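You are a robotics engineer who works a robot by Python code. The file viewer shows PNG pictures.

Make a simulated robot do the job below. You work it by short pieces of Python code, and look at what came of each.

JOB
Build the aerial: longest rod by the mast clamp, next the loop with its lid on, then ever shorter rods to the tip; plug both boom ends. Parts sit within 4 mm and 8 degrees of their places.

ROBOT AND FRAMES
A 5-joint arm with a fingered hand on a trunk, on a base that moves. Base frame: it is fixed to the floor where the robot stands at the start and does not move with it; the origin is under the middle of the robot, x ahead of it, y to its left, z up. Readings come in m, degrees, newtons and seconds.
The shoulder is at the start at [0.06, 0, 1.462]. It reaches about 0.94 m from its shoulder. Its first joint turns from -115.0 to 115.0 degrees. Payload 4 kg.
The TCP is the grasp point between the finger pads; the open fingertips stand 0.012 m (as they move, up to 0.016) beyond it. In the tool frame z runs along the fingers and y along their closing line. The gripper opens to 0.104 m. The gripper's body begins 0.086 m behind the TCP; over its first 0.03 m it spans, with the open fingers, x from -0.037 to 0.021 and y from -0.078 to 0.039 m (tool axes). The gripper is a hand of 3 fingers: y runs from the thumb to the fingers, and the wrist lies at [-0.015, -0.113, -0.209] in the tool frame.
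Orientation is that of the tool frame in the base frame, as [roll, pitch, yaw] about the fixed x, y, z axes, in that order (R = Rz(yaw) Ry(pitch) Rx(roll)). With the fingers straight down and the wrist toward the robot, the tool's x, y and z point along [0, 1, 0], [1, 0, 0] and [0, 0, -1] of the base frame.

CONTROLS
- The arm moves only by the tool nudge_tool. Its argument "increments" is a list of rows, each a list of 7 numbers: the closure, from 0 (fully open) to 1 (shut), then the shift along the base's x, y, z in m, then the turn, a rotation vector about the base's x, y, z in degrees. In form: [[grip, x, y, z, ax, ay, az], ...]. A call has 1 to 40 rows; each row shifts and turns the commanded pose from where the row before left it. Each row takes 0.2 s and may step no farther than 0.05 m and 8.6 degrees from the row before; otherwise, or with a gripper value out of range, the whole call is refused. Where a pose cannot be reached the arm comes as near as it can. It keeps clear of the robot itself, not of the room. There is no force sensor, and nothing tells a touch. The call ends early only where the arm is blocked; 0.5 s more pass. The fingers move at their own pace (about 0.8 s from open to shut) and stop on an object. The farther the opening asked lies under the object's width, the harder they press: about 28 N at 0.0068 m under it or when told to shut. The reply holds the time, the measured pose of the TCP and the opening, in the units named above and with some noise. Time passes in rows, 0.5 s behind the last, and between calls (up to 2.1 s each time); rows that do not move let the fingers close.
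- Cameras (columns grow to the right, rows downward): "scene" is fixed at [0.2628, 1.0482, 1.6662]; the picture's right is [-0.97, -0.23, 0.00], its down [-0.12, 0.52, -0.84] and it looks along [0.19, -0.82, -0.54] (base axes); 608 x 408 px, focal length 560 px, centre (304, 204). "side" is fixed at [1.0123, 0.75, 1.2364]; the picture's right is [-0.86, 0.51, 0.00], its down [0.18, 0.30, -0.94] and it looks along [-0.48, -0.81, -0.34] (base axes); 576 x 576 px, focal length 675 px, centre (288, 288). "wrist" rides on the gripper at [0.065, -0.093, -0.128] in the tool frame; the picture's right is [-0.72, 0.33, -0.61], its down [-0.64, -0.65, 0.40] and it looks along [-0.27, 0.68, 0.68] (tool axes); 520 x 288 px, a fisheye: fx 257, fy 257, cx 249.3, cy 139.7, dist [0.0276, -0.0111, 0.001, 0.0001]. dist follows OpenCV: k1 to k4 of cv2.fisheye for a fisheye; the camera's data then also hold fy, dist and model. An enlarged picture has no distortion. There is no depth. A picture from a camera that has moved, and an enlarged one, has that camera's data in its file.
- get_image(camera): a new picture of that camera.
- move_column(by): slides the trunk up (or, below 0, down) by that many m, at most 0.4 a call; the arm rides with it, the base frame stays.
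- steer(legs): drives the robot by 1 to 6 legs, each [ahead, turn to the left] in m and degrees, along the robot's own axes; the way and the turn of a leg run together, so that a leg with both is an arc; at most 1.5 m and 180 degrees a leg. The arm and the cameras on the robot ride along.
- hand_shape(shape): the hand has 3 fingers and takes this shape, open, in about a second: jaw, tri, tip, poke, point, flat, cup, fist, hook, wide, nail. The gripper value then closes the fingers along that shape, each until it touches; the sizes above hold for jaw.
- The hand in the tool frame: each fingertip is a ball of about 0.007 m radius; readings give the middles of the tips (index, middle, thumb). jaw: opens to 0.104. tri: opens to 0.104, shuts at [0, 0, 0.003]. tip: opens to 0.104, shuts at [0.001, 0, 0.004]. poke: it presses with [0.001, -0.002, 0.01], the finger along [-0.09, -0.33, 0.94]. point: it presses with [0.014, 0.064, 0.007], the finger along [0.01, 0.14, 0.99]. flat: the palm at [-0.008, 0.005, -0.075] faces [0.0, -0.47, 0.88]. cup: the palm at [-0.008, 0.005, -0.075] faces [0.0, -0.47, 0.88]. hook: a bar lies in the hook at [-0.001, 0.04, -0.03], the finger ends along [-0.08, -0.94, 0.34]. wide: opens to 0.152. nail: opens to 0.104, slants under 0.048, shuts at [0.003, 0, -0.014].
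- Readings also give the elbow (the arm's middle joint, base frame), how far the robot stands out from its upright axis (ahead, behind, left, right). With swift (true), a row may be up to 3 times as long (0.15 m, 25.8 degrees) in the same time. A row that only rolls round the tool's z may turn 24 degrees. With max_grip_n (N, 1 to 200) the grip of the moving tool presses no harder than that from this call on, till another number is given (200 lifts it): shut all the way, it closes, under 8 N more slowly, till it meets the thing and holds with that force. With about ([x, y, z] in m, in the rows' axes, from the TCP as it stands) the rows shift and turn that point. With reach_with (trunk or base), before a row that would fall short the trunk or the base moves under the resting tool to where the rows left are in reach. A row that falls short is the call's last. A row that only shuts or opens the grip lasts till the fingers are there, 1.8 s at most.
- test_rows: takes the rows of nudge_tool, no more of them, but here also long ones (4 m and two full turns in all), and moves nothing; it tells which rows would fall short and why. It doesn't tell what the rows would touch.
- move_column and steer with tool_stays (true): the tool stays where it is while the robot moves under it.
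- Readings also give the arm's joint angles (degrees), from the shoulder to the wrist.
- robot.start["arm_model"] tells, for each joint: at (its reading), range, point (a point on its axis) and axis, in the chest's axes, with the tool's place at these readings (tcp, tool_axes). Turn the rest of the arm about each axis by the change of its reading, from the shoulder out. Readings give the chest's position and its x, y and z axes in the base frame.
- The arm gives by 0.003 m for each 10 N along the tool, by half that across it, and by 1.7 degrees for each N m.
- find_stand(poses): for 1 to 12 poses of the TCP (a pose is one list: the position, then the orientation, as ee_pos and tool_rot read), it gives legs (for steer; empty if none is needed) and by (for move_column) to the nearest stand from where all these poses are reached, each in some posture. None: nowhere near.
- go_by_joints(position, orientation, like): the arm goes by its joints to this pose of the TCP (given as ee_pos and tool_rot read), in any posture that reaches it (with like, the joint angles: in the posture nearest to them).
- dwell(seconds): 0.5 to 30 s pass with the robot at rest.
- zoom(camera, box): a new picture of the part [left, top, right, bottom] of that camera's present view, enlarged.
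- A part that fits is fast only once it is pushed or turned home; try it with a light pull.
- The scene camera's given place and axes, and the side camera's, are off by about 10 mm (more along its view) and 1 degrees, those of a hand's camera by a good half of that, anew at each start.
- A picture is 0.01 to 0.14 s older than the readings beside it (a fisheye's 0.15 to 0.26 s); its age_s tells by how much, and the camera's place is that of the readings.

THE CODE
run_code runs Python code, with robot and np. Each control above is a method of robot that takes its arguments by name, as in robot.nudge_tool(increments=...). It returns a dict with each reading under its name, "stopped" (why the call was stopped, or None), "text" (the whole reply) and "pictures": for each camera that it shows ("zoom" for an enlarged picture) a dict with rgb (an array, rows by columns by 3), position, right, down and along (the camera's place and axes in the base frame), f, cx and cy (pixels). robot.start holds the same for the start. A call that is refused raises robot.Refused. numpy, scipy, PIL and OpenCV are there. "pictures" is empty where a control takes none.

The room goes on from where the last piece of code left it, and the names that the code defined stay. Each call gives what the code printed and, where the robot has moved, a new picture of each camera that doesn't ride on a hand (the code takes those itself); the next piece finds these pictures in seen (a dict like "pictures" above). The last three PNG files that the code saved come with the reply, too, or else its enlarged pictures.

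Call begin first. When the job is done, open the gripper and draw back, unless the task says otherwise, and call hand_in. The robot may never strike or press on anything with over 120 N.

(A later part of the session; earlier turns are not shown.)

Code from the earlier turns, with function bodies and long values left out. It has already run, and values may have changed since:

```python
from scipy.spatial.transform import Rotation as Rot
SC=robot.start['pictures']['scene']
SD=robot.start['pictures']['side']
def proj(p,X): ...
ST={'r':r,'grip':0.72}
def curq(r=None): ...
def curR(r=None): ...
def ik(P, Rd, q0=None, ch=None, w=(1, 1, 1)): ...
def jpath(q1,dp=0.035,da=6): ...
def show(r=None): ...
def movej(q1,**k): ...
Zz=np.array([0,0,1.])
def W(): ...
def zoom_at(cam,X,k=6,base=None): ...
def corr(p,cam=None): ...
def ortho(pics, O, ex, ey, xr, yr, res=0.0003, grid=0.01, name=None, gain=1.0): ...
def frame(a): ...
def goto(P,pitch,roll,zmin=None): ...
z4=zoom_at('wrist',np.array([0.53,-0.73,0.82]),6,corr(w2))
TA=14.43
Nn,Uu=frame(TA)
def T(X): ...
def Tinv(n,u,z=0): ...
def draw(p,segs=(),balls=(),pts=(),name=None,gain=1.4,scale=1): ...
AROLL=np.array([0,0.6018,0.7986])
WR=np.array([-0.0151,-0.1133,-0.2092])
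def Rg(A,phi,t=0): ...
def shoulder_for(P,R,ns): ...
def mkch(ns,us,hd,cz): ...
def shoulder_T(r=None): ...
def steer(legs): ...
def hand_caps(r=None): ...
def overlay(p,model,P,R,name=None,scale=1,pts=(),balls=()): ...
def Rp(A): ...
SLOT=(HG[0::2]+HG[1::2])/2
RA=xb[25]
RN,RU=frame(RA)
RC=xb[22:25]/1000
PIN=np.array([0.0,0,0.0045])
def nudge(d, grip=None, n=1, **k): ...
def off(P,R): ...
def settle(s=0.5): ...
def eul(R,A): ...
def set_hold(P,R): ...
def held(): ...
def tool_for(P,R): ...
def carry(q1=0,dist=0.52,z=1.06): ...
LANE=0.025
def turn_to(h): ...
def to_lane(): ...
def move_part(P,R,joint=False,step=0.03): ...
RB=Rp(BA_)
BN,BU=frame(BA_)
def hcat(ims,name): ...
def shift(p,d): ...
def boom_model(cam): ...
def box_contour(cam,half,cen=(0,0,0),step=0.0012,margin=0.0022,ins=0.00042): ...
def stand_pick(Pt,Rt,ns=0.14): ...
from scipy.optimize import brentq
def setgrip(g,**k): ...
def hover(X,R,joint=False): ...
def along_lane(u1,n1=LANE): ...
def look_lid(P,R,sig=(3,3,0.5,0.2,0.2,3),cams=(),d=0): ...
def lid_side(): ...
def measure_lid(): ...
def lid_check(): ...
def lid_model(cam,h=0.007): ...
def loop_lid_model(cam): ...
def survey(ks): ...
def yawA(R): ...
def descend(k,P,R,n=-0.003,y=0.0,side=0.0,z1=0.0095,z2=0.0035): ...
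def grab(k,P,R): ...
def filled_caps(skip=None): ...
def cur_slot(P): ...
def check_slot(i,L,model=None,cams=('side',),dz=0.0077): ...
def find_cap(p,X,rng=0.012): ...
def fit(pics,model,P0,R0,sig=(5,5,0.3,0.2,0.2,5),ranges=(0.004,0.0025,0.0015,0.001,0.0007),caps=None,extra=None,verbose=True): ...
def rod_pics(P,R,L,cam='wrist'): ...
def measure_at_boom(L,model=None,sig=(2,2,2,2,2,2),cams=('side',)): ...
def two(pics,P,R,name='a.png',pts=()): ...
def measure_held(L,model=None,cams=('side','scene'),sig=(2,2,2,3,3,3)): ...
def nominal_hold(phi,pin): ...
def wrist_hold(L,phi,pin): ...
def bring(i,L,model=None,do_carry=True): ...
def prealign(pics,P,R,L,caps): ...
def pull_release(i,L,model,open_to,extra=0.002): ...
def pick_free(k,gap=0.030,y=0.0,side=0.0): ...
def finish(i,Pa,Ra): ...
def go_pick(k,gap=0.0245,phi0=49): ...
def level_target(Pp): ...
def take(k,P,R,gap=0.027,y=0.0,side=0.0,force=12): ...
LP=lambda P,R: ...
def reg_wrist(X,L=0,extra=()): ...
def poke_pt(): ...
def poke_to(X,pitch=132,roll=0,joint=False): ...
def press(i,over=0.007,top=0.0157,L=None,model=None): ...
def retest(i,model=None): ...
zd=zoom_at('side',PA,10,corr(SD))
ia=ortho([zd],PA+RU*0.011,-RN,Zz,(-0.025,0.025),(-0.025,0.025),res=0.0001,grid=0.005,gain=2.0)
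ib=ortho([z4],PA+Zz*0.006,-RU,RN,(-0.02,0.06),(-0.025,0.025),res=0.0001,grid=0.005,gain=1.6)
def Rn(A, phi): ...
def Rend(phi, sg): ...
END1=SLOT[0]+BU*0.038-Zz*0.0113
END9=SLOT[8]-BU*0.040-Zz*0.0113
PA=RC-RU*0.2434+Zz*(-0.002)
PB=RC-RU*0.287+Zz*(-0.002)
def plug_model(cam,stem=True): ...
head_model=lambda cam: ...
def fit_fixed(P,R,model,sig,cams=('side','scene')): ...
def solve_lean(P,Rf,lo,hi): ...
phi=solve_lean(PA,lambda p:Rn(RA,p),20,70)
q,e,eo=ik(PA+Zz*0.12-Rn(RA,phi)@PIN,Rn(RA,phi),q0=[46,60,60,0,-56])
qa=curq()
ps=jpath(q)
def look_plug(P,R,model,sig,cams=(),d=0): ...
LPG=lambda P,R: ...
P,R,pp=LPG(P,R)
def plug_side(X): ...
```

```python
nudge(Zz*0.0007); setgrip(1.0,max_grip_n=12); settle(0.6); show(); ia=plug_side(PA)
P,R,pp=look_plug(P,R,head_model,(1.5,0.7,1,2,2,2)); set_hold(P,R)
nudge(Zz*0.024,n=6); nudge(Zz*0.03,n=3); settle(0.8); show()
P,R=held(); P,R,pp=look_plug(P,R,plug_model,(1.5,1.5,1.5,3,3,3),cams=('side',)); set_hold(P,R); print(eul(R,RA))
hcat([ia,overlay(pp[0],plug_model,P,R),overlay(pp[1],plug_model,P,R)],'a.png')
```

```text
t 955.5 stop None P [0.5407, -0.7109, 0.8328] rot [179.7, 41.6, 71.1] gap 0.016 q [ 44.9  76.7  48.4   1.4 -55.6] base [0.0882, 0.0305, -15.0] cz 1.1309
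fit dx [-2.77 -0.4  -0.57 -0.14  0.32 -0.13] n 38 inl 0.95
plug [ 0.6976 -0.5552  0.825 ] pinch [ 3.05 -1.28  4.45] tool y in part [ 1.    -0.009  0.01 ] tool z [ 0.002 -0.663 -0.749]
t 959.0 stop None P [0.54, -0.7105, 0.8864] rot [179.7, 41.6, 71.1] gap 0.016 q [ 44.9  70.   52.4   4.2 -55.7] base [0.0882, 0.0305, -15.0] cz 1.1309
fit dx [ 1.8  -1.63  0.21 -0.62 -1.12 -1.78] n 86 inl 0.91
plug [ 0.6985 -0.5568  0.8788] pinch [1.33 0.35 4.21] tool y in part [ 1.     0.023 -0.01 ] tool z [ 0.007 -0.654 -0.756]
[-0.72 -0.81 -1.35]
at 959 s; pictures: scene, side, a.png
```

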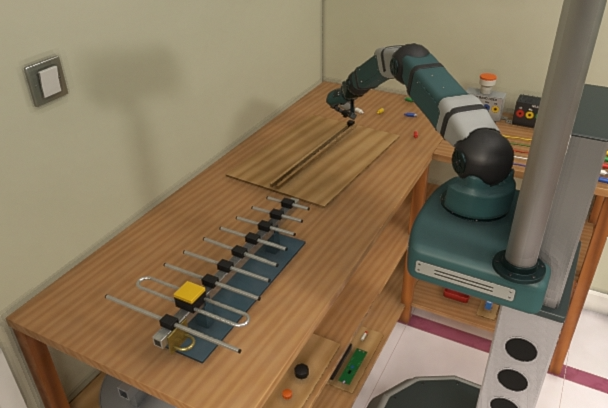

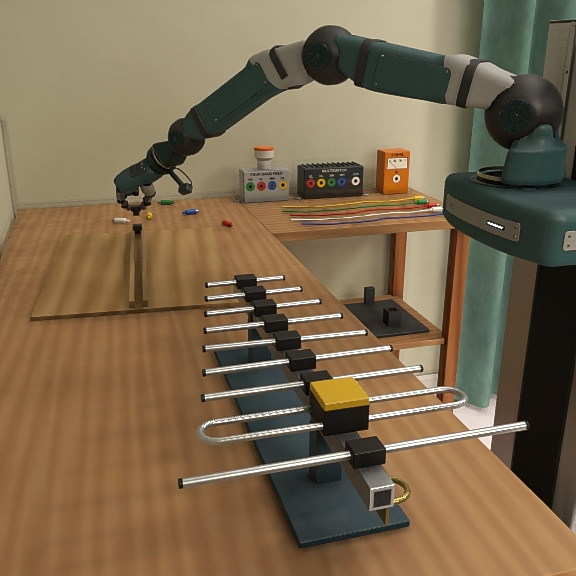

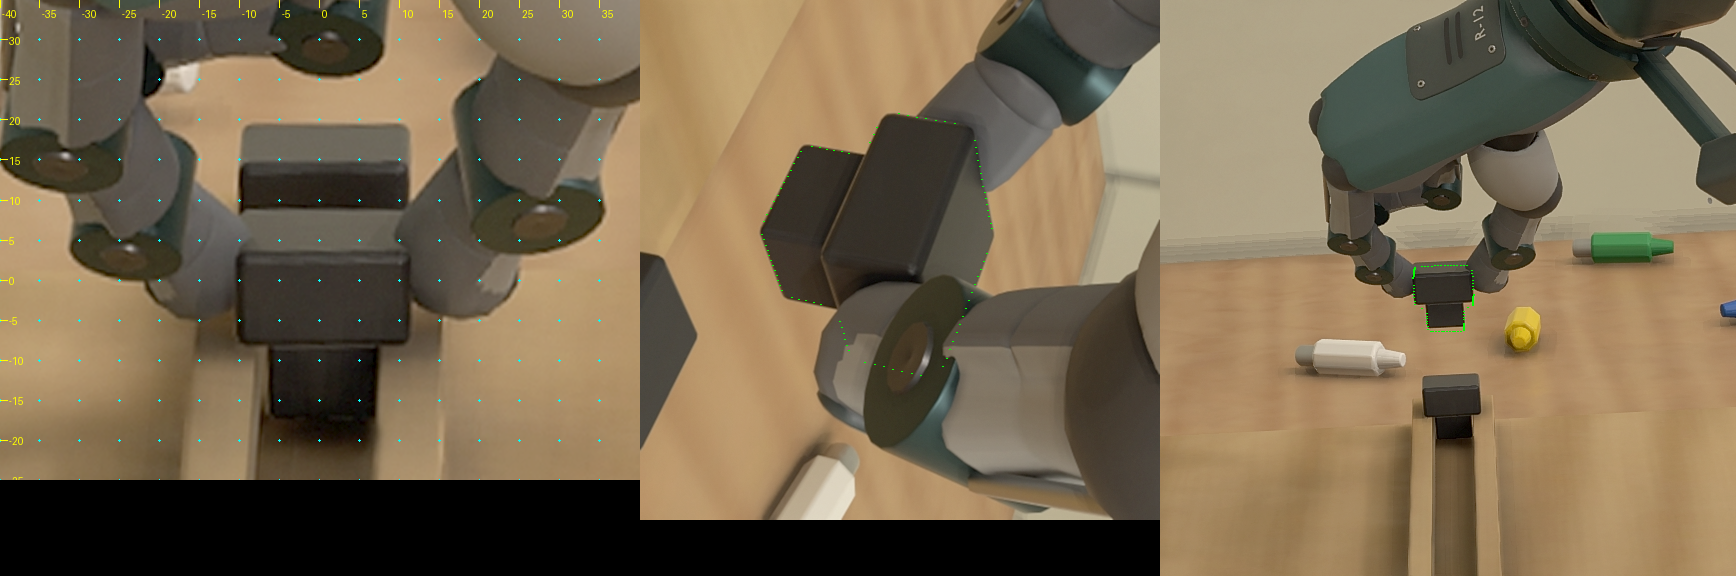

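```python
def Rside(beta):  # plug frame lying on its side, closing axis at table azimuth beta
    x=Nn*np.cos(np.radians(beta))+Uu*np.sin(np.radians(beta)); return np.stack([x,Zz,np.cross(x,Zz)],1)
TABLE_Z=0.8018
SP=Tinv(0.505,-0.13,TABLE_Z+0.011)
def solve_side(X):
    beta=-70; q=np.array([25,50,120,-40,60.])
    for _ in range(8):
        Pt,Rt=tool_for(X,Rside(beta)); q,e,eo=ik(Pt,Rt,q0=q,w=(1,1,0.01)); beta+=eo[2]
    return beta,q,e,eo
for dz in (0.13,0.02,0): print(solve_side(SP+Zz*dz))
beta,q,e,eo=solve_side(SP+Zz*0.15); assert e<0.001 and np.abs(eo).max()<0.5
nudge(Zz*0.08,n=3)
ps=jpath(q); print(np.array([T(p) for p,_ in ps[::4]])); assert min(p[2] for p,_ in ps)>0.95
movej(q); 
beta,q,e,eo=solve_side(SP); move_part(SP+Zz*0.02,Rside(beta)); settle(0.8); show()
P,R=held(); P,R,pp=look_plug(P,R,plug_model,(1.5,1.5,1.5,3,3,3),cams=('side','scene')); set_hold(P,R); print(R[2], (P-SP)*1000)
hcat([overlay(p,plug_model,P,R) for p in pp],'a.png')
```

```text
(np.float64(-72.44600997152527), array([ 31.5812,  11.0716, 147.3   , -14.529 ,  54.3856]), np.float64(6.616141972962701e-05), array([12.4147, 20.3019,  0.    ]))
(np.float64(-75.08057337837286), array([ 31.6153,  40.9454, 147.3   , -53.3203,  57.8103]), np.float64(0.0001087970596486266), array([ 8.2148, 12.079 ,  0.    ]))
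(np.float64(-77.3276777776805), array([ 31.6358,  58.1737, 145.8155, -83.3948,  61.4174]), np.float64(3.1401849173675503e-16), array([0., 0., 0.]))
Traceback (most recent call last):
  File "code91", line 12, in <module>
    beta,q,e,eo=solve_side(SP+Zz*0.15); assert e<0.001 and np.abs(eo).max()<0.5
                                               ^^^^^^^^^^^^^^^^^^^^^^^^^^^^^^^^
AssertionError
at 959 s; pictures: none, as the robot has not moved
```

```python
nudge(Zz*0.085,n=4); steer([[-0.11,0]])
for dz in (0.15,0.02,0): print(solve_side(SP+Zz*dz))
beta,q,e,eo=solve_side(SP+Zz*0.16); assert e<0.001 and np.abs(eo).max()<0.5
ps=jpath(q); print(np.array([T(p) for p,_ in ps[::4]])); assert min(p[2] for p,_ in ps)>0.94
movej(q); 
beta,q,e,eo=solve_side(SP); move_part(SP+Zz*0.02,Rside(beta)); settle(0.8); show()
P,R=held(); P,R,pp=look_plug(P,R,plug_model,(1.5,1.5,1.5,3,3,3),cams=('side','scene')); set_hold(P,R); print(R[2], (P-SP)*1000)
hcat([overlay(p,plug_model,P,R) for p in pp],'a.png')
```

```text
steer [[-0.11, 0.0]] -> [-0.0262  0.0495 -0.37  ] None t 961.9
(np.float64(-71.01029442266095), array([ 25.5184,  24.3993, 141.5041, -45.3089,  61.4174]), np.float64(1.3597399555105182e-16), array([-0., -0., -0.]))
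(np.float64(-71.01029442266095), array([ 25.5184,  50.8545, 133.5473, -63.8074,  61.4174]), np.float64(2.2887833992611187e-16), array([ 0.,  0., -0.]))
(np.float64(-71.01029442266096), array([ 25.5184,  54.7399, 131.5732, -65.7186,  61.4174]), np.float64(2.830524433501838e-16), array([-0., -0., -0.]))
[[ 0.5967 -0.5485  0.9725]
 [ 0.6118 -0.4638  0.9582]
 [ 0.6092 -0.3723  0.9516]
 [ 0.5867 -0.28    0.9536]
 [ 0.5437 -0.1927  0.9638]]
orientation left over [ 0.15 -0.12  0.32]
t 968.8 stop None P [0.4492, -0.2522, 0.8369] rot [178.5, -49.4, 6.4] gap 0.0153 q [ 24.9  50.9 133.5 -63.7  61.7] base [-0.0149, 0.052, -14.8] cz 1.1301
fit dx [-0.52 -2.49  1.75 -2.65 -1.32 -1.44] n 137 inl 0.82
plug [ 0.5028 -0.1286  0.8312] pinch [1.83 2.77 2.55] tool y in part [ 0.998  0.049 -0.031] tool z [ 0.006 -0.618 -0.786]
[-0.0304  0.9987  0.0417] [-1.7452  1.8655 18.3602]
at 969 s; pictures: scene, side, a.png
```

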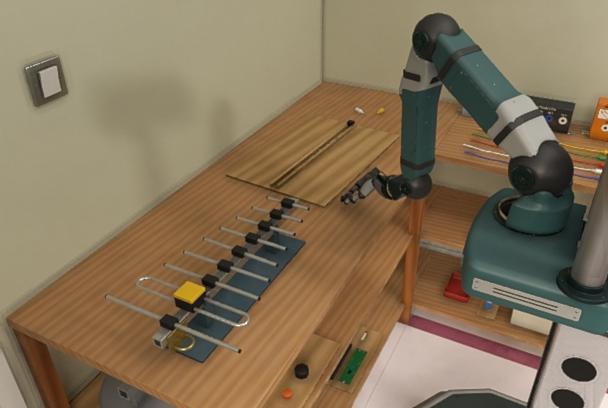

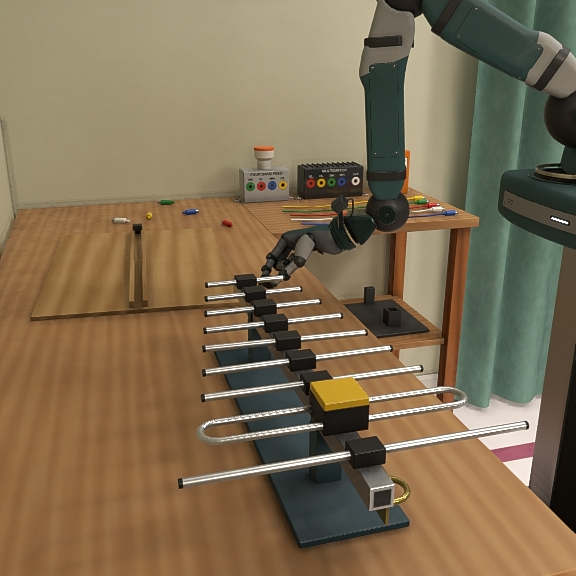

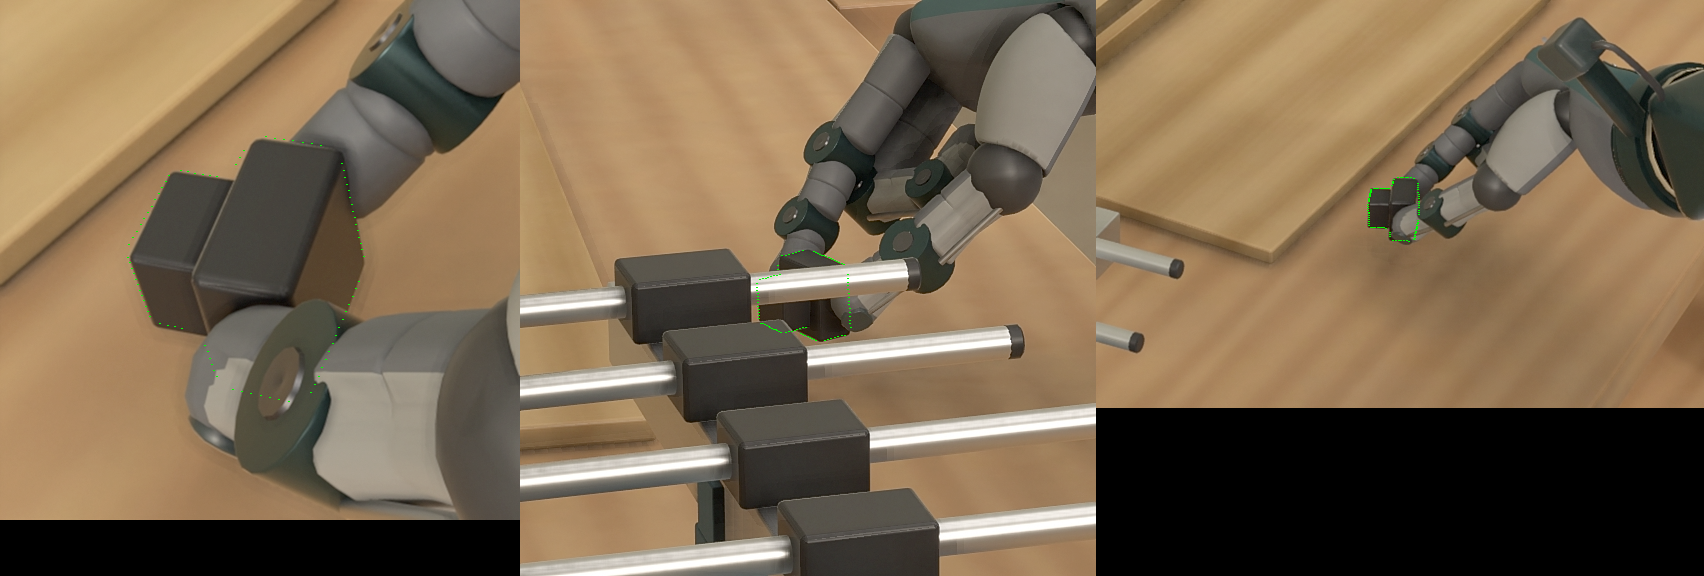

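```python
nudge(-Zz*0.013,n=3); nudge(-Zz*0.0068,n=4); settle(0.6); show()
P,R=held(); P,R,pp=look_plug(P,R,plug_model,(1.5,1.5,1.5,3,3,3),cams=('scene',)); print(R[2], (P-SP)*1000)
setgrip(1.0,max_grip_n=2); 
for g in (0.78,0.74,0.70,0.66): setgrip(g)
settle(0.6); nudge(Zz*0.03,n=4); settle(0.8)
bet=np.degrees(np.arctan2(R[:,0]@Uu,R[:,0]@Nn)); P[2]=SP[2]
P,R,pp=look_plug(P,Rside(bet),plug_model,(2,1,2,3,3,1),cams=('scene',)); print(R[2], (P-SP)*1000)
hcat([overlay(p,plug_model,P,R) for p in pp],'a.png')
```

```text
t 971.7 stop None P [0.4498, -0.2531, 0.8154] rot [178.5, -49.4, 6.3] gap 0.0153 q [ 25.   54.9 131.3 -65.6  61.7] base [-0.0149, 0.052, -14.8] cz 1.1301
fit dx [0.25 1.17 0.35 2.   1.88 0.38] n 98 inl 0.71
plug [ 0.5035 -0.1297  0.8108] pinch [1.52 1.66 2.2 ] tool y in part [ 0.999  0.041 -0.   ] tool z [ 0.027 -0.646 -0.763]
[-0.0245  0.9997  0.0058] [-1.4219  0.6565 -1.9615]
fit dx [-1.11 -0.83 -0.25 -0.49  1.95 -0.06] n 94 inl 0.89
plug [ 0.5033 -0.1286  0.812 ] pinch [ 4.46 29.86  2.94] tool y in part [0.999 0.019 0.035] tool z [ 0.039 -0.648 -0.761]
[-0.0012  1.      0.0086] [-1.2729  1.7878 -0.8267]
at 978 s; pictures: scene, side, a.png
```

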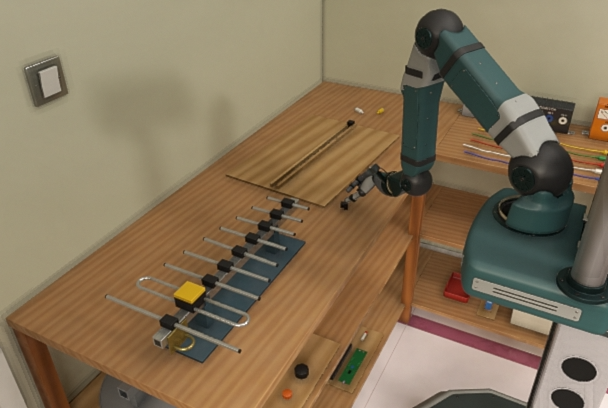

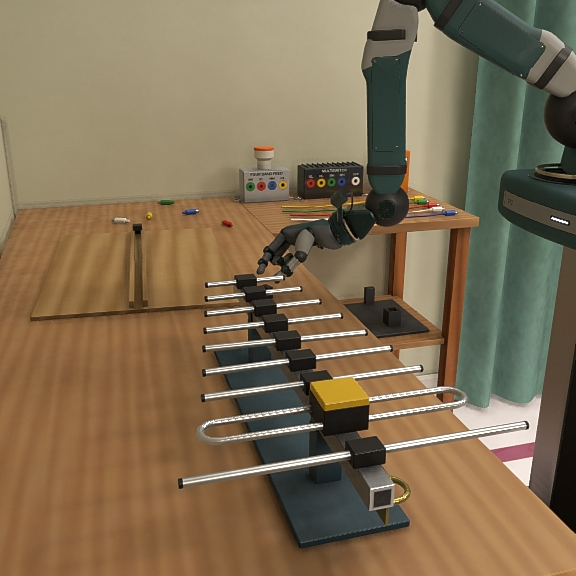

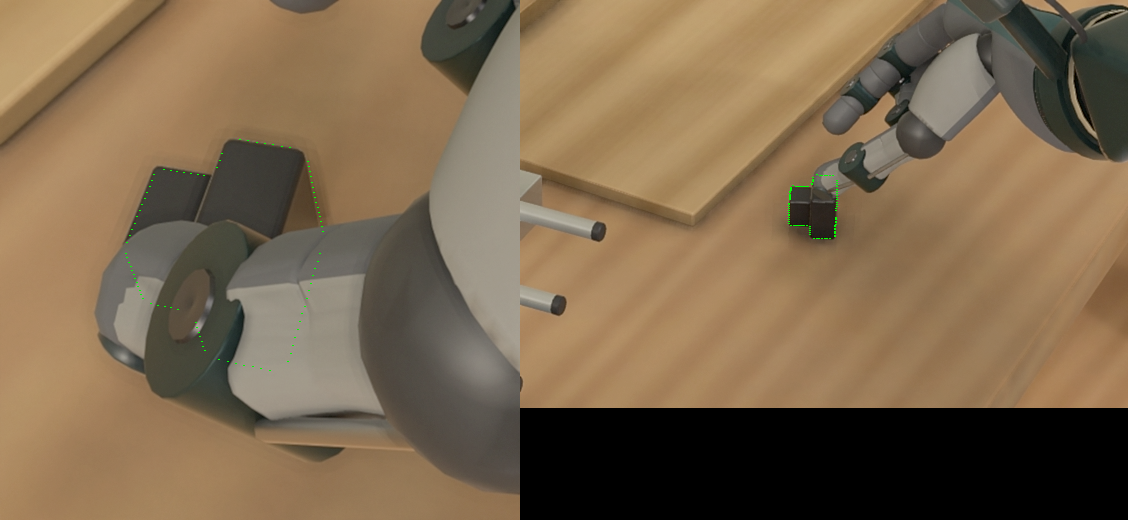

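```python
bet=np.degrees(np.arctan2(R[:,0]@Uu,R[:,0]@Nn)); PS=P.copy(); RS=Rside(bet); print(bet)
def Rtop(Rpl,lam):
    y=Rpl[:,0]; z=-np.cos(np.radians(lam))*Rpl[:,1]-np.sin(np.radians(lam))*Rpl[:,2]; return np.stack([np.cross(y,z),y,z],1)
for lam in (8,11,14): print(lam,shoulder_for(PS,Rtop(RS,lam),0.14))
nudge(Zz*0.12,n=5)
goto(Tinv(0.50,-0.05,1.06),135,15,0.93)
steer([[0.05,0]])
stand_pick(PS,Rtop(RS,12))
lam=solve_lean(PS,lambda l:Rtop(RS,l),-10,30); print(lam)
setgrip(1-0.030/0.104,max_grip_n=12)
Rt=Rtop(RS,lam); q,e,eo=ik(PS+Zz*0.17-Rt@PIN,Rt,q0=[55,40,90,0,15]); print(q,e,eo); ps=jpath(q); assert min(p[2] for p,_ in ps)>0.96; movej(q)
print(hover(PS+Zz*0.028,Rt)); settle(0.7); show()
LPG=lambda P,R: look_plug(P,R,plug_model,(2,0.4,2,0.2,2,0.2))
P,R,pp=LPG(PS,RS); hcat([overlay(pp[0],plug_model,P,R)],'a.png')
```

```text
-68.47891658475073
8 (array([0.14  , 0.4102]), np.float64(0.5300455305248889))
11 (array([0.14  , 0.3332]), np.float64(0.46378346571347084))
14 (array([0.14  , 0.2716]), np.float64(0.4119765382670957))
t 982.8 stop None P [0.466, -0.1762, 1.062] rot [173.0, -10.3, 49.6] gap 0.037 q [ 14.6   1.7 132.2   1.   14.8] base [-0.0149, 0.052, -14.8] cz 1.1301
steer [[0.05, 0.0]] -> [ 0.0232  0.049  -0.67  ] None t 983.9
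want shoulder [0.14   0.3112] 0.44514365959004093
steer [[0.0, -89.72]] -> [  0.0209   0.0478 -89.77  ] None t 988.0
steer [[-0.263, 0.0]] -> [  0.0226   0.3159 -89.67  ] None t 990.0
steer [[0.0, 89.67]] -> [ 0.0212  0.3157 -0.87  ] None t 994.1
steer [[0.059, 0.0]] -> [ 0.0799  0.3151 -1.07  ] None t 995.3
shoulder [0.1399 0.314  1.1303]
11.80614280030155
[ 52.1969  25.2383 111.6491   4.5337  19.1638] 7.338846551308053e-09 [ 0.0037 -0.009   0.0073]
[-0.012   0.0293 -0.0237]
t 1001.6 stop None P [0.4544, -0.2478, 0.8449] rot [179.8, -11.8, 7.4] gap 0.0301 q [ 52.2  43.5 111.5 -13.7  19. ] base [0.1555, 0.2861, -15.5] cz 1.1303
fit dx [ 1.28 -0.01 -0.27  0.01 -0.47  0.01] n 60 inl 0.87
plug [ 0.504  -0.1297  0.812 ] pinch [-3.53 28.54  0.1 ] tool y in part [ 1.     0.003 -0.013] tool z [ 0.001 -0.979 -0.204]
at 1002 s; pictures: scene, side, a.png
```

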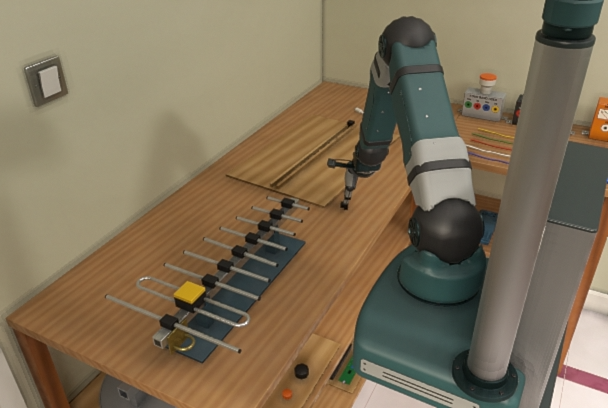

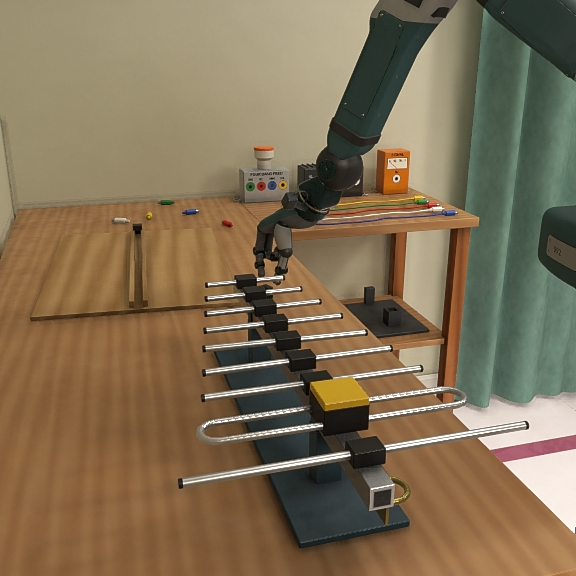

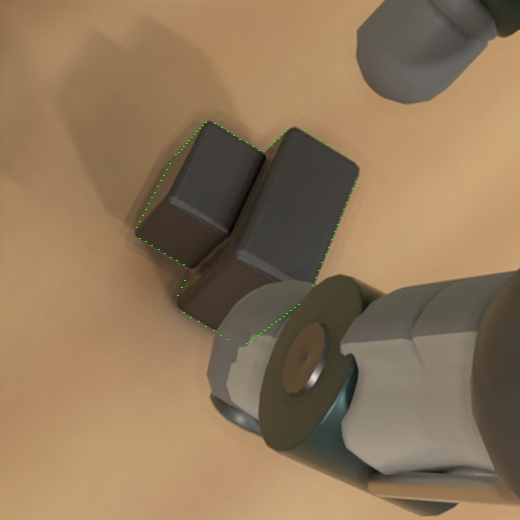

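```python
nudge(R@(np.array([0,0.013,0.0])-off(P,R)),n=3); settle(0.6); P,R,pp=LPG(P,R)
nudge(R@(np.array([0,0.001,0.0])-off(P,R)),n=3); settle(0.6); P,R,pp=LPG(P,R); show()
def along_view(P,R,cam='scene'):
    zd=zoom_at(cam,P,10,corr({'side':SD,'scene':SC}[cam])); return ortho([zd],PS-R[:,0]*0.011,R[:,2],Zz,(-0.03,0.03),(-0.025,0.035),res=0.000125,grid=0.005,gain=1.6)
hcat([overlay(pp[0],plug_model,P,R),along_view(P,R)],'a.png')
```

```text
fit dx [-0.84 -0.04 -0.09  0.01  0.05  0.  ] n 61 inl 0.9
plug [ 0.5038 -0.1289  0.8119] pinch [ 1.11 12.58  2.16] tool y in part [ 1.     0.003 -0.009] tool z [ 0.001 -0.98  -0.201]
fit dx [-0.13 -0.05 -0.55  0.01 -0.07  0.  ] n 64 inl 0.89
plug [ 0.5043 -0.1285  0.8119] pinch [0.21 2.73 1.99] tool y in part [ 1.     0.002 -0.012] tool z [-0.001 -0.98  -0.201]
t 1004.5 stop None P [0.4535, -0.2507, 0.819] rot [179.9, -11.6, 7.3] gap 0.0301 q [ 52.3  47.5 109.7 -15.9  19. ] base [0.1555, 0.2861, -15.5] cz 1.1303
at 1005 s; pictures: scene, side, a.png
```

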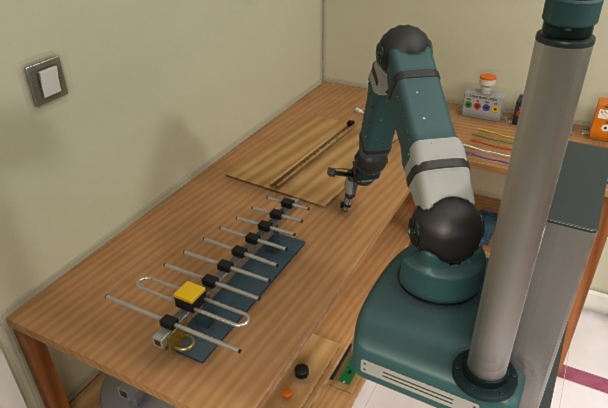

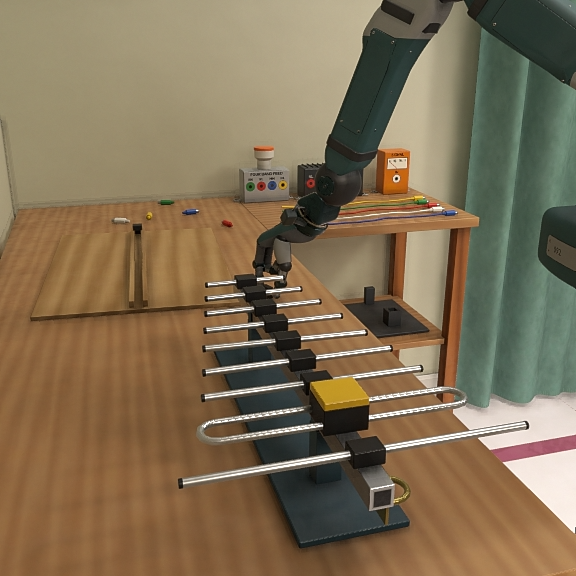

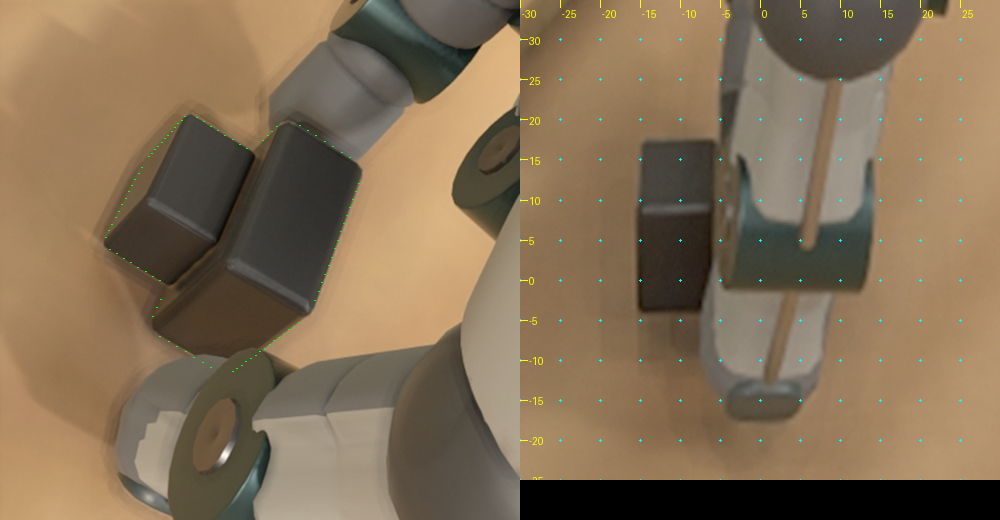

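```python
nudge(R@np.array([0,-0.001,-0.0007])); setgrip(1.0,max_grip_n=14); settle(0.6); show()
P,R,pp=look_plug(P,R,plug_model,(2,0.6,2,2,2,2)); set_hold(P,R)
nudge(Zz*0.024,n=4); nudge(Zz*0.03,n=2); settle(0.8); show()
P,R=held(); P,R,pp=look_plug(P,R,plug_model,(1.5,1.5,1.5,2,2,2),cams=('scene',)); set_hold(P,R); print(R[2])
hcat([overlay(p,plug_model,P,R) for p in pp],'a.png')
RT9=np.stack([BN,Zz,-BU],1)   # plug frame in the tip end: stem toward +u
HOME9=END9-BU*0.006
Pt,Rt=tool_for(HOME9,RT9); print(shoulder_for(Pt,Rt,0.085))
```

```text
t 1006.9 stop None P [0.4553, -0.2502, 0.8169] rot [180.0, -11.8, 7.2] gap 0.0165 q [ 52.2  47.7 109.6 -16.   19.1] base [0.1555, 0.2861, -15.5] cz 1.1303
fit dx [-1.43 -0.07 -0.69 -0.02  0.56 -0.46] n 52 inl 0.83
plug [ 0.5044 -0.127   0.8118] pinch [1.33 0.71 0.83] tool y in part [ 1.     0.008 -0.001] tool z [ 0.008 -0.979 -0.205]
t 1009.9 stop None P [0.4556, -0.2502, 0.8712] rot [179.9, -11.8, 7.4] gap 0.0165 q [ 52.1  39.7 111.9 -10.4  19.1] base [0.1555, 0.2861, -15.5] cz 1.1303
fit dx [ 0.99 -0.77  0.66  0.08 -0.18 -0.89] n 78 inl 0.74
plug [ 0.5045 -0.1281  0.8653] pinch [0.32 1.49 0.17] tool y in part [ 1.     0.023 -0.004] tool z [ 0.022 -0.979 -0.203]
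[-0.0217  0.9998 -0.0013]
(array([ 0.085 , -0.1511]), np.float64(0.39421974943852456))
at 1010 s; pictures: scene, side, a.png
```

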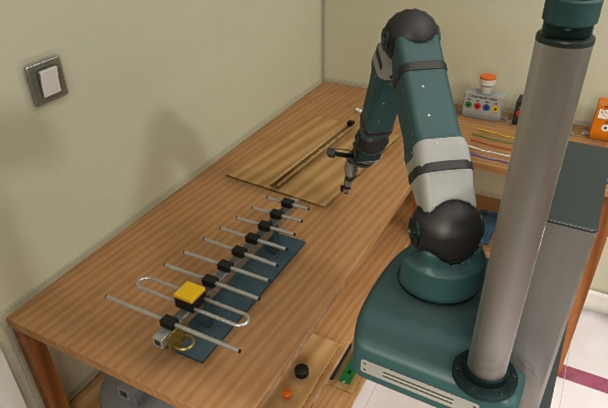

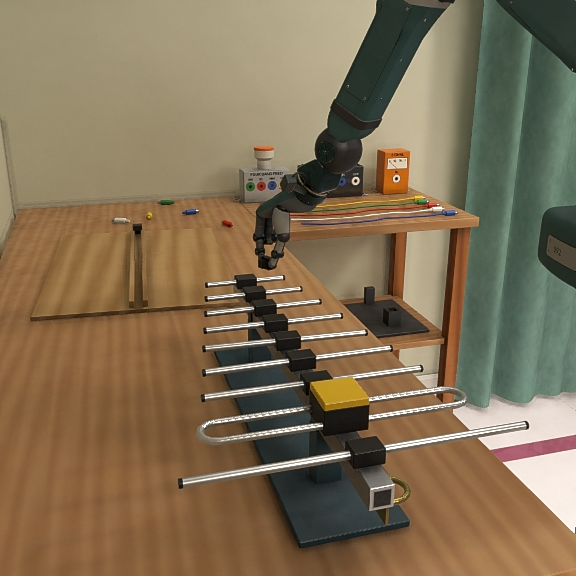

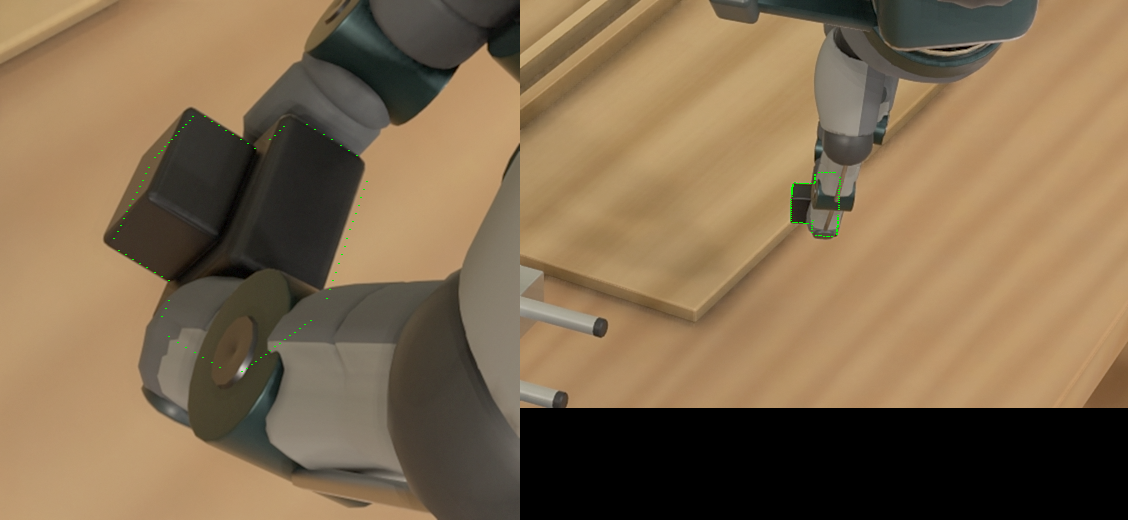

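```python
nudge(Zz*0.10,n=4); carry(q1=0,dist=0.45,z=1.07)
s,d=shoulder_for(Pt,Rt,0.085)
to_lane(); turn_to(-90); q=curq(); q[0]=-45; movej(q)
along_lane(s[1]); turn_to(0); print(shoulder_T(),s)
move_part(HOME9-BU*0.03+Zz*0.13,RT9,joint=True); move_part(HOME9-BU*0.03+Zz*0.03,RT9); move_part(HOME9-BU*0.022,RT9,step=0.015); settle(0.8); show()
def reg_end(X):
    w=corr(W()); pics=[]
    for Y in X:
        u,v=proj(w,Y)
        if -20<u<540 and -20<v<320: pics.append(zoom_at('wrist',Y,4.5,w))
    P,R=held(); caps=hand_caps()+[(P-R[:,2]*0.010,P,0.018)]
    P,R=fit(pics,boom_model,SLOT[0],RB,sig=(1.2,1.2,1.2,0.01,0.01,0.01),ranges=(0.0025,0.0015,0.001,0.0007),caps=caps)
    d=SLOT[0]-P+(RB-R)@(RB.T@(X[0]-SLOT[0])); print('wrist shift',(T(d)*1000).round(2)); ST['regpics']=(pics,P,R); return d
def measure_plug(end,cams=('side','scene'),model=plug_model):
    E,Rt_,X=(END9,RT9,[END9+BU*0.015,SLOT[8]+BU*0.02]) if end==9 else (END1,RT1,[END1-BU*0.01,SLOT[0]])
    P,R=held(); d=reg_end(X)
    w=corr(W()); pics=[shift(zoom_at('wrist',P,6,w),d)]+[zoom_at(c,P,6,corr({'side':SD,'scene':SC}[c])) for c in cams]
    sg=1 if end==9 else -1
    caps=hand_caps()+filled_caps(8 if end==9 else 0)+[(E+BU*sg*0.012,E+BU*sg*0.06,0.0135)]+[(SLOT[i]+Zz*0.008-BN*a,SLOT[i]+Zz*0.008+BN*a,r_) for i in ((8,) if end==9 else ()) for a,r_ in ((0.008,0.0145),(0.06,0.005))]
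    P,R=fit(pics,model,P+d,R,sig=(1.5,1.5,1.5,2,2,2),caps=caps,ranges=(0.003,0.002,0.0013,0.001,0.0007)); set_hold(P-d,R)
    e=T(P-R[:,2]*0.016-E); print('STEM END vs socket (n,u,z)',(e*1000).round(2),'rot (n,u,z)',T(Rot.from_matrix(R@Rt_.T).as_rotvec(degrees=True)).round(1),'pinch',(off(P-d,R)*1000).round(1))
    return P,R,pics,e
P,R,pp,e=measure_plug(9); hcat([overlay(p,plug_model,P,R) for p in pp],'a.png')
rp,P_,R_=ST['regpics']; hcat([overlay(p,boom_model,P_,R_) for p in rp],'c.png')
```

```text
t 1015.5 stop None P [0.6562, 0.1755, 1.0682] rot [-179.9, -11.9, 59.3] gap 0.0171 q [ -0.1  -0.7 130.9  11.2  19.5] base [0.1555, 0.2861, -15.5] cz 1.1303
steer [[-0.054, 0.0]] -> [ 0.0258  0.3161 -1.07  ] None t 1016.7
steer [[0.0, -88.93]] -> [  0.0257   0.3159 -88.47  ] None t 1020.7
steer [[0.0, -1.619]] -> [  0.026    0.3159 -89.97  ] None t 1024.3
steer [[0.467, 0.0]] -> [  0.0233  -0.1532 -90.57  ] None t 1027.0
steer [[0.0, 90.57]] -> [ 0.0241 -0.1512 -0.37  ] None t 1031.1
[ 0.0841 -0.1515  1.1314] [ 0.085  -0.1511]
orientation left over [-1.55  0.07 -1.2 ]
orientation left over [-1.49  0.06 -1.16]
orientation left over [-1.1   0.03 -0.86]
t 1036.9 stop None P [0.5622, -0.1593, 0.8879] rot [178.5, -10.8, 75.0] gap 0.0168 q [-13.2  32.2 123.9 -15.9  17. ] base [-0.017, -0.1525, -14.9] cz 1.1314
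fit dx [-1.07  0.55 -0.09 -0.    0.    0.  ] n 358 inl 0.76
wrist shift [ 1.07 -0.55  0.08]
fit dx [-0.92  1.97 -3.24  0.08  1.2   0.63] n 141 inl 0.84
STEM END vs socket (n,u,z) [ 0.76 -9.88  2.55] rot (n,u,z) [-0.8 -0.7  0.1] pinch [ 1.2 -0.5  3.4]
at 1037 s; pictures: scene, side, a.png, c.png
```

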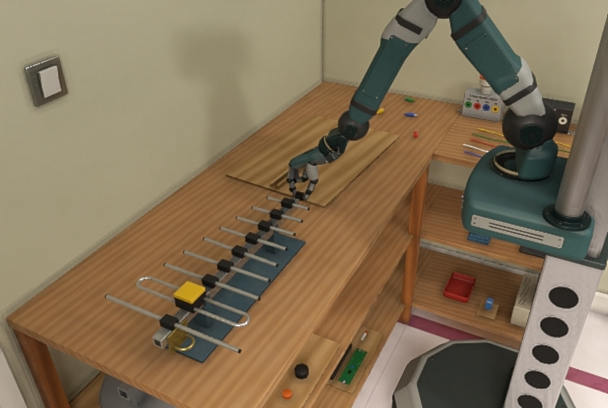

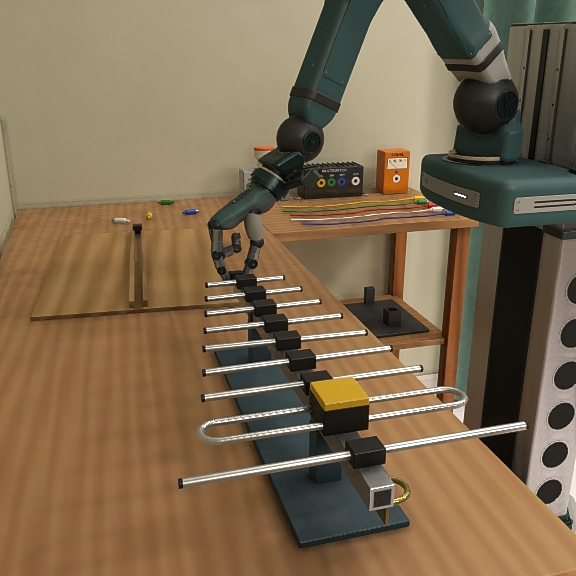

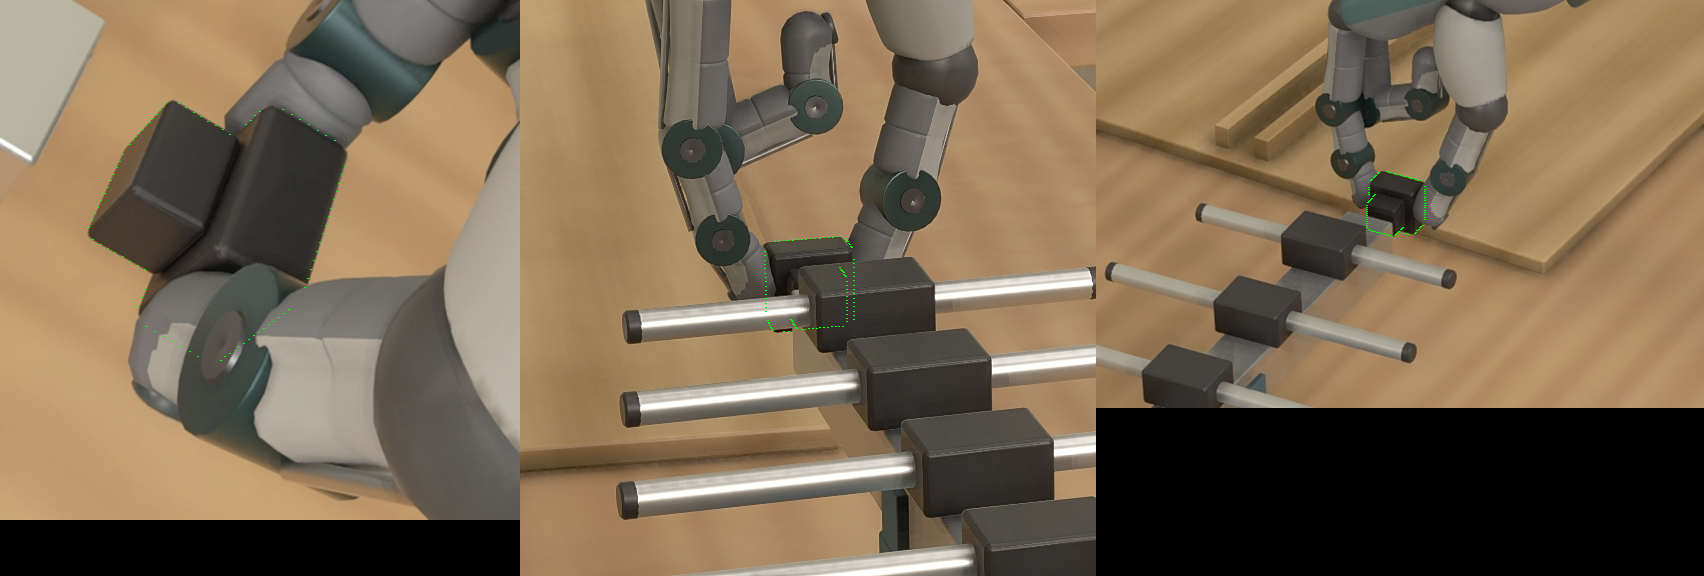

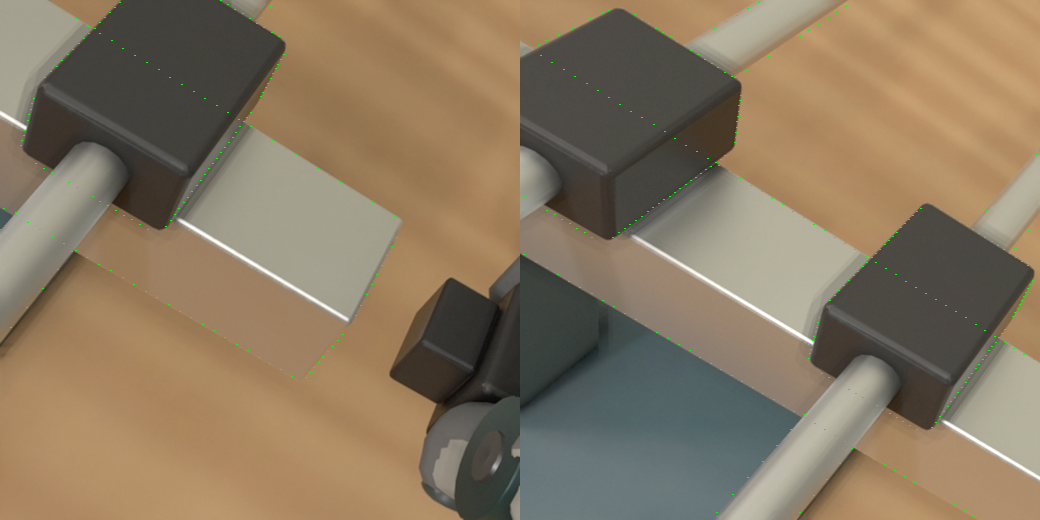

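```python
for it in range(3):
    nudge(Tinv(-e[0],-0.002-e[1],-e[2]),n=3); settle(0.7); P,R,pp,e=measure_plug(9)
    if np.hypot(e[0],e[2])<0.0008: break
nudge(Tinv(-e[0]*0.7,0.004-e[1],-e[2]*0.7),n=5); settle(0.7); show(); P,R,pp,e=measure_plug(9)
hcat([overlay(p,plug_model,P,R) for p in pp],'a.png')
```

```text
fit dx [-1.11  0.59  0.04  0.    0.    0.  ] n 336 inl 0.77
wrist shift [ 1.11 -0.58 -0.04]
fit dx [ 0.74 -0.67  0.85  0.64 -1.21  0.04] n 90 inl 0.78
STEM END vs socket (n,u,z) [ 0.6  -1.11 -0.06] rot (n,u,z) [ 0.  -0.7 -0.4] pinch [0.5 0.2 2.6]
t 1041.2 stop None P [0.5643, -0.1469, 0.8865] rot [178.5, -11.1, 75.9] gap 0.0171 q [-14.5  32.9 123.4 -16.1  17.7] base [-0.017, -0.1525, -14.9] cz 1.1314
fit dx [-0.83 -0.34  0.74 -0.    0.    0.  ] n 322 inl 0.9
wrist shift [ 0.83  0.34 -0.75]
fit dx [-0.09 -0.13 -0.54  0.11 -0.27  0.18] n 72 inl 0.89
STEM END vs socket (n,u,z) [ 0.23  3.25 -0.13] rot (n,u,z) [ 0.2 -1.  -0.5] pinch [0.6 0.3 3.1]
at 1041 s; pictures: scene, side, a.png
```

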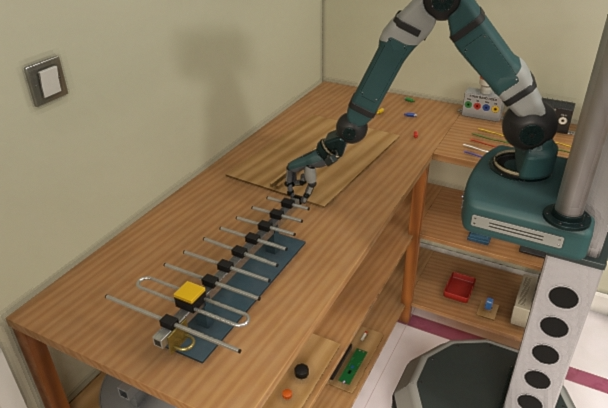

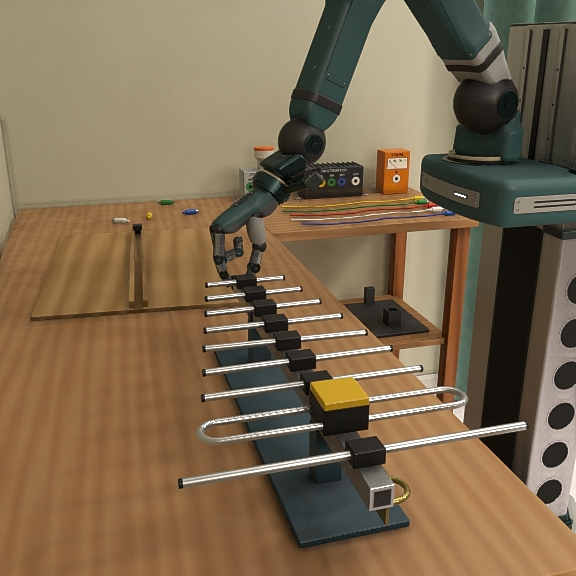

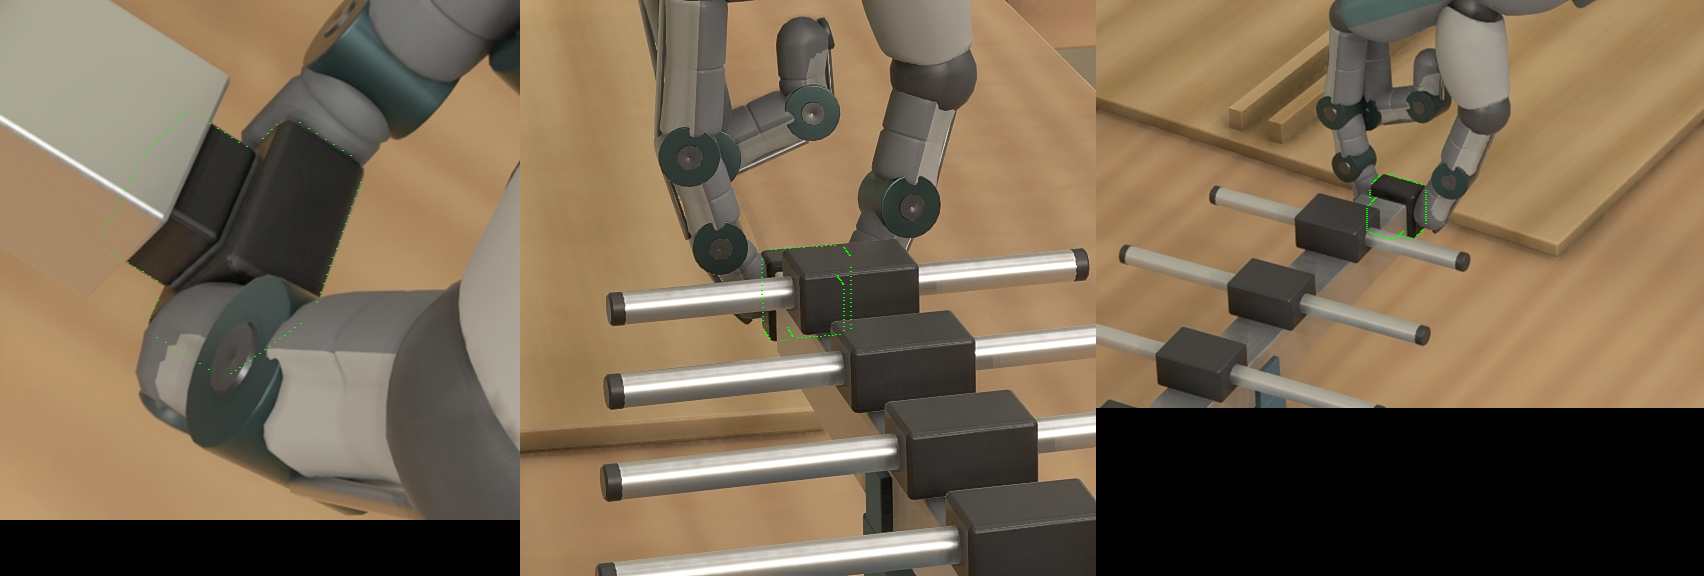

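```python
nudge(BU*0.007,n=5); settle(0.7); show(); P,R,pp,e=measure_plug(9,model=head_model)
ia=draw(pp[0])
nudge(BU*0.004,n=4); settle(0.7); show(); P,R,pp,e=measure_plug(9,model=head_model)
hcat([ia,draw(pp[0]),draw(pp[2])],'a.png')
```

```text
t 1043.1 stop None P [0.5665, -0.1385, 0.8872] rot [178.7, -11.6, 76.2] gap 0.0171 q [-15.4  33.2 122.9 -15.8  18.3] base [-0.017, -0.1525, -14.9] cz 1.1314
fit dx [-0.85 -1.34  0.98 -0.    0.    0.  ] n 311 inl 0.9
wrist shift [ 0.85  1.34 -0.99]
fit dx [-0.05 -0.53  2.4  -0.2   0.58 -0.28] n 46 inl 0.83
STEM END vs socket (n,u,z) [-0.06 10.59 -0.11] rot (n,u,z) [ 0.5 -0.5  0.4] pinch [0.6 0.9 0.7]
t 1044.9 stop None P [0.5653, -0.1374, 0.8862] rot [178.7, -11.8, 76.1] gap 0.0171 q [-15.6  33.2 122.8 -15.6  18.6] base [-0.017, -0.1525, -14.9] cz 1.1305
fit dx [-1.1   0.62  0.32 -0.    0.   -0.  ] n 311 inl 0.91
wrist shift [ 1.1  -0.62 -0.33]
fit dx [ 0.87  0.31 -0.5  -1.16  0.29 -0.11] n 40 inl 0.92
STEM END vs socket (n,u,z) [-0.42  9.91 -0.39] rot (n,u,z) [-0.4 -0.4  0.6] pinch [-0.3  0.5  1.2]
at 1045 s; pictures: scene, side, a.png
```

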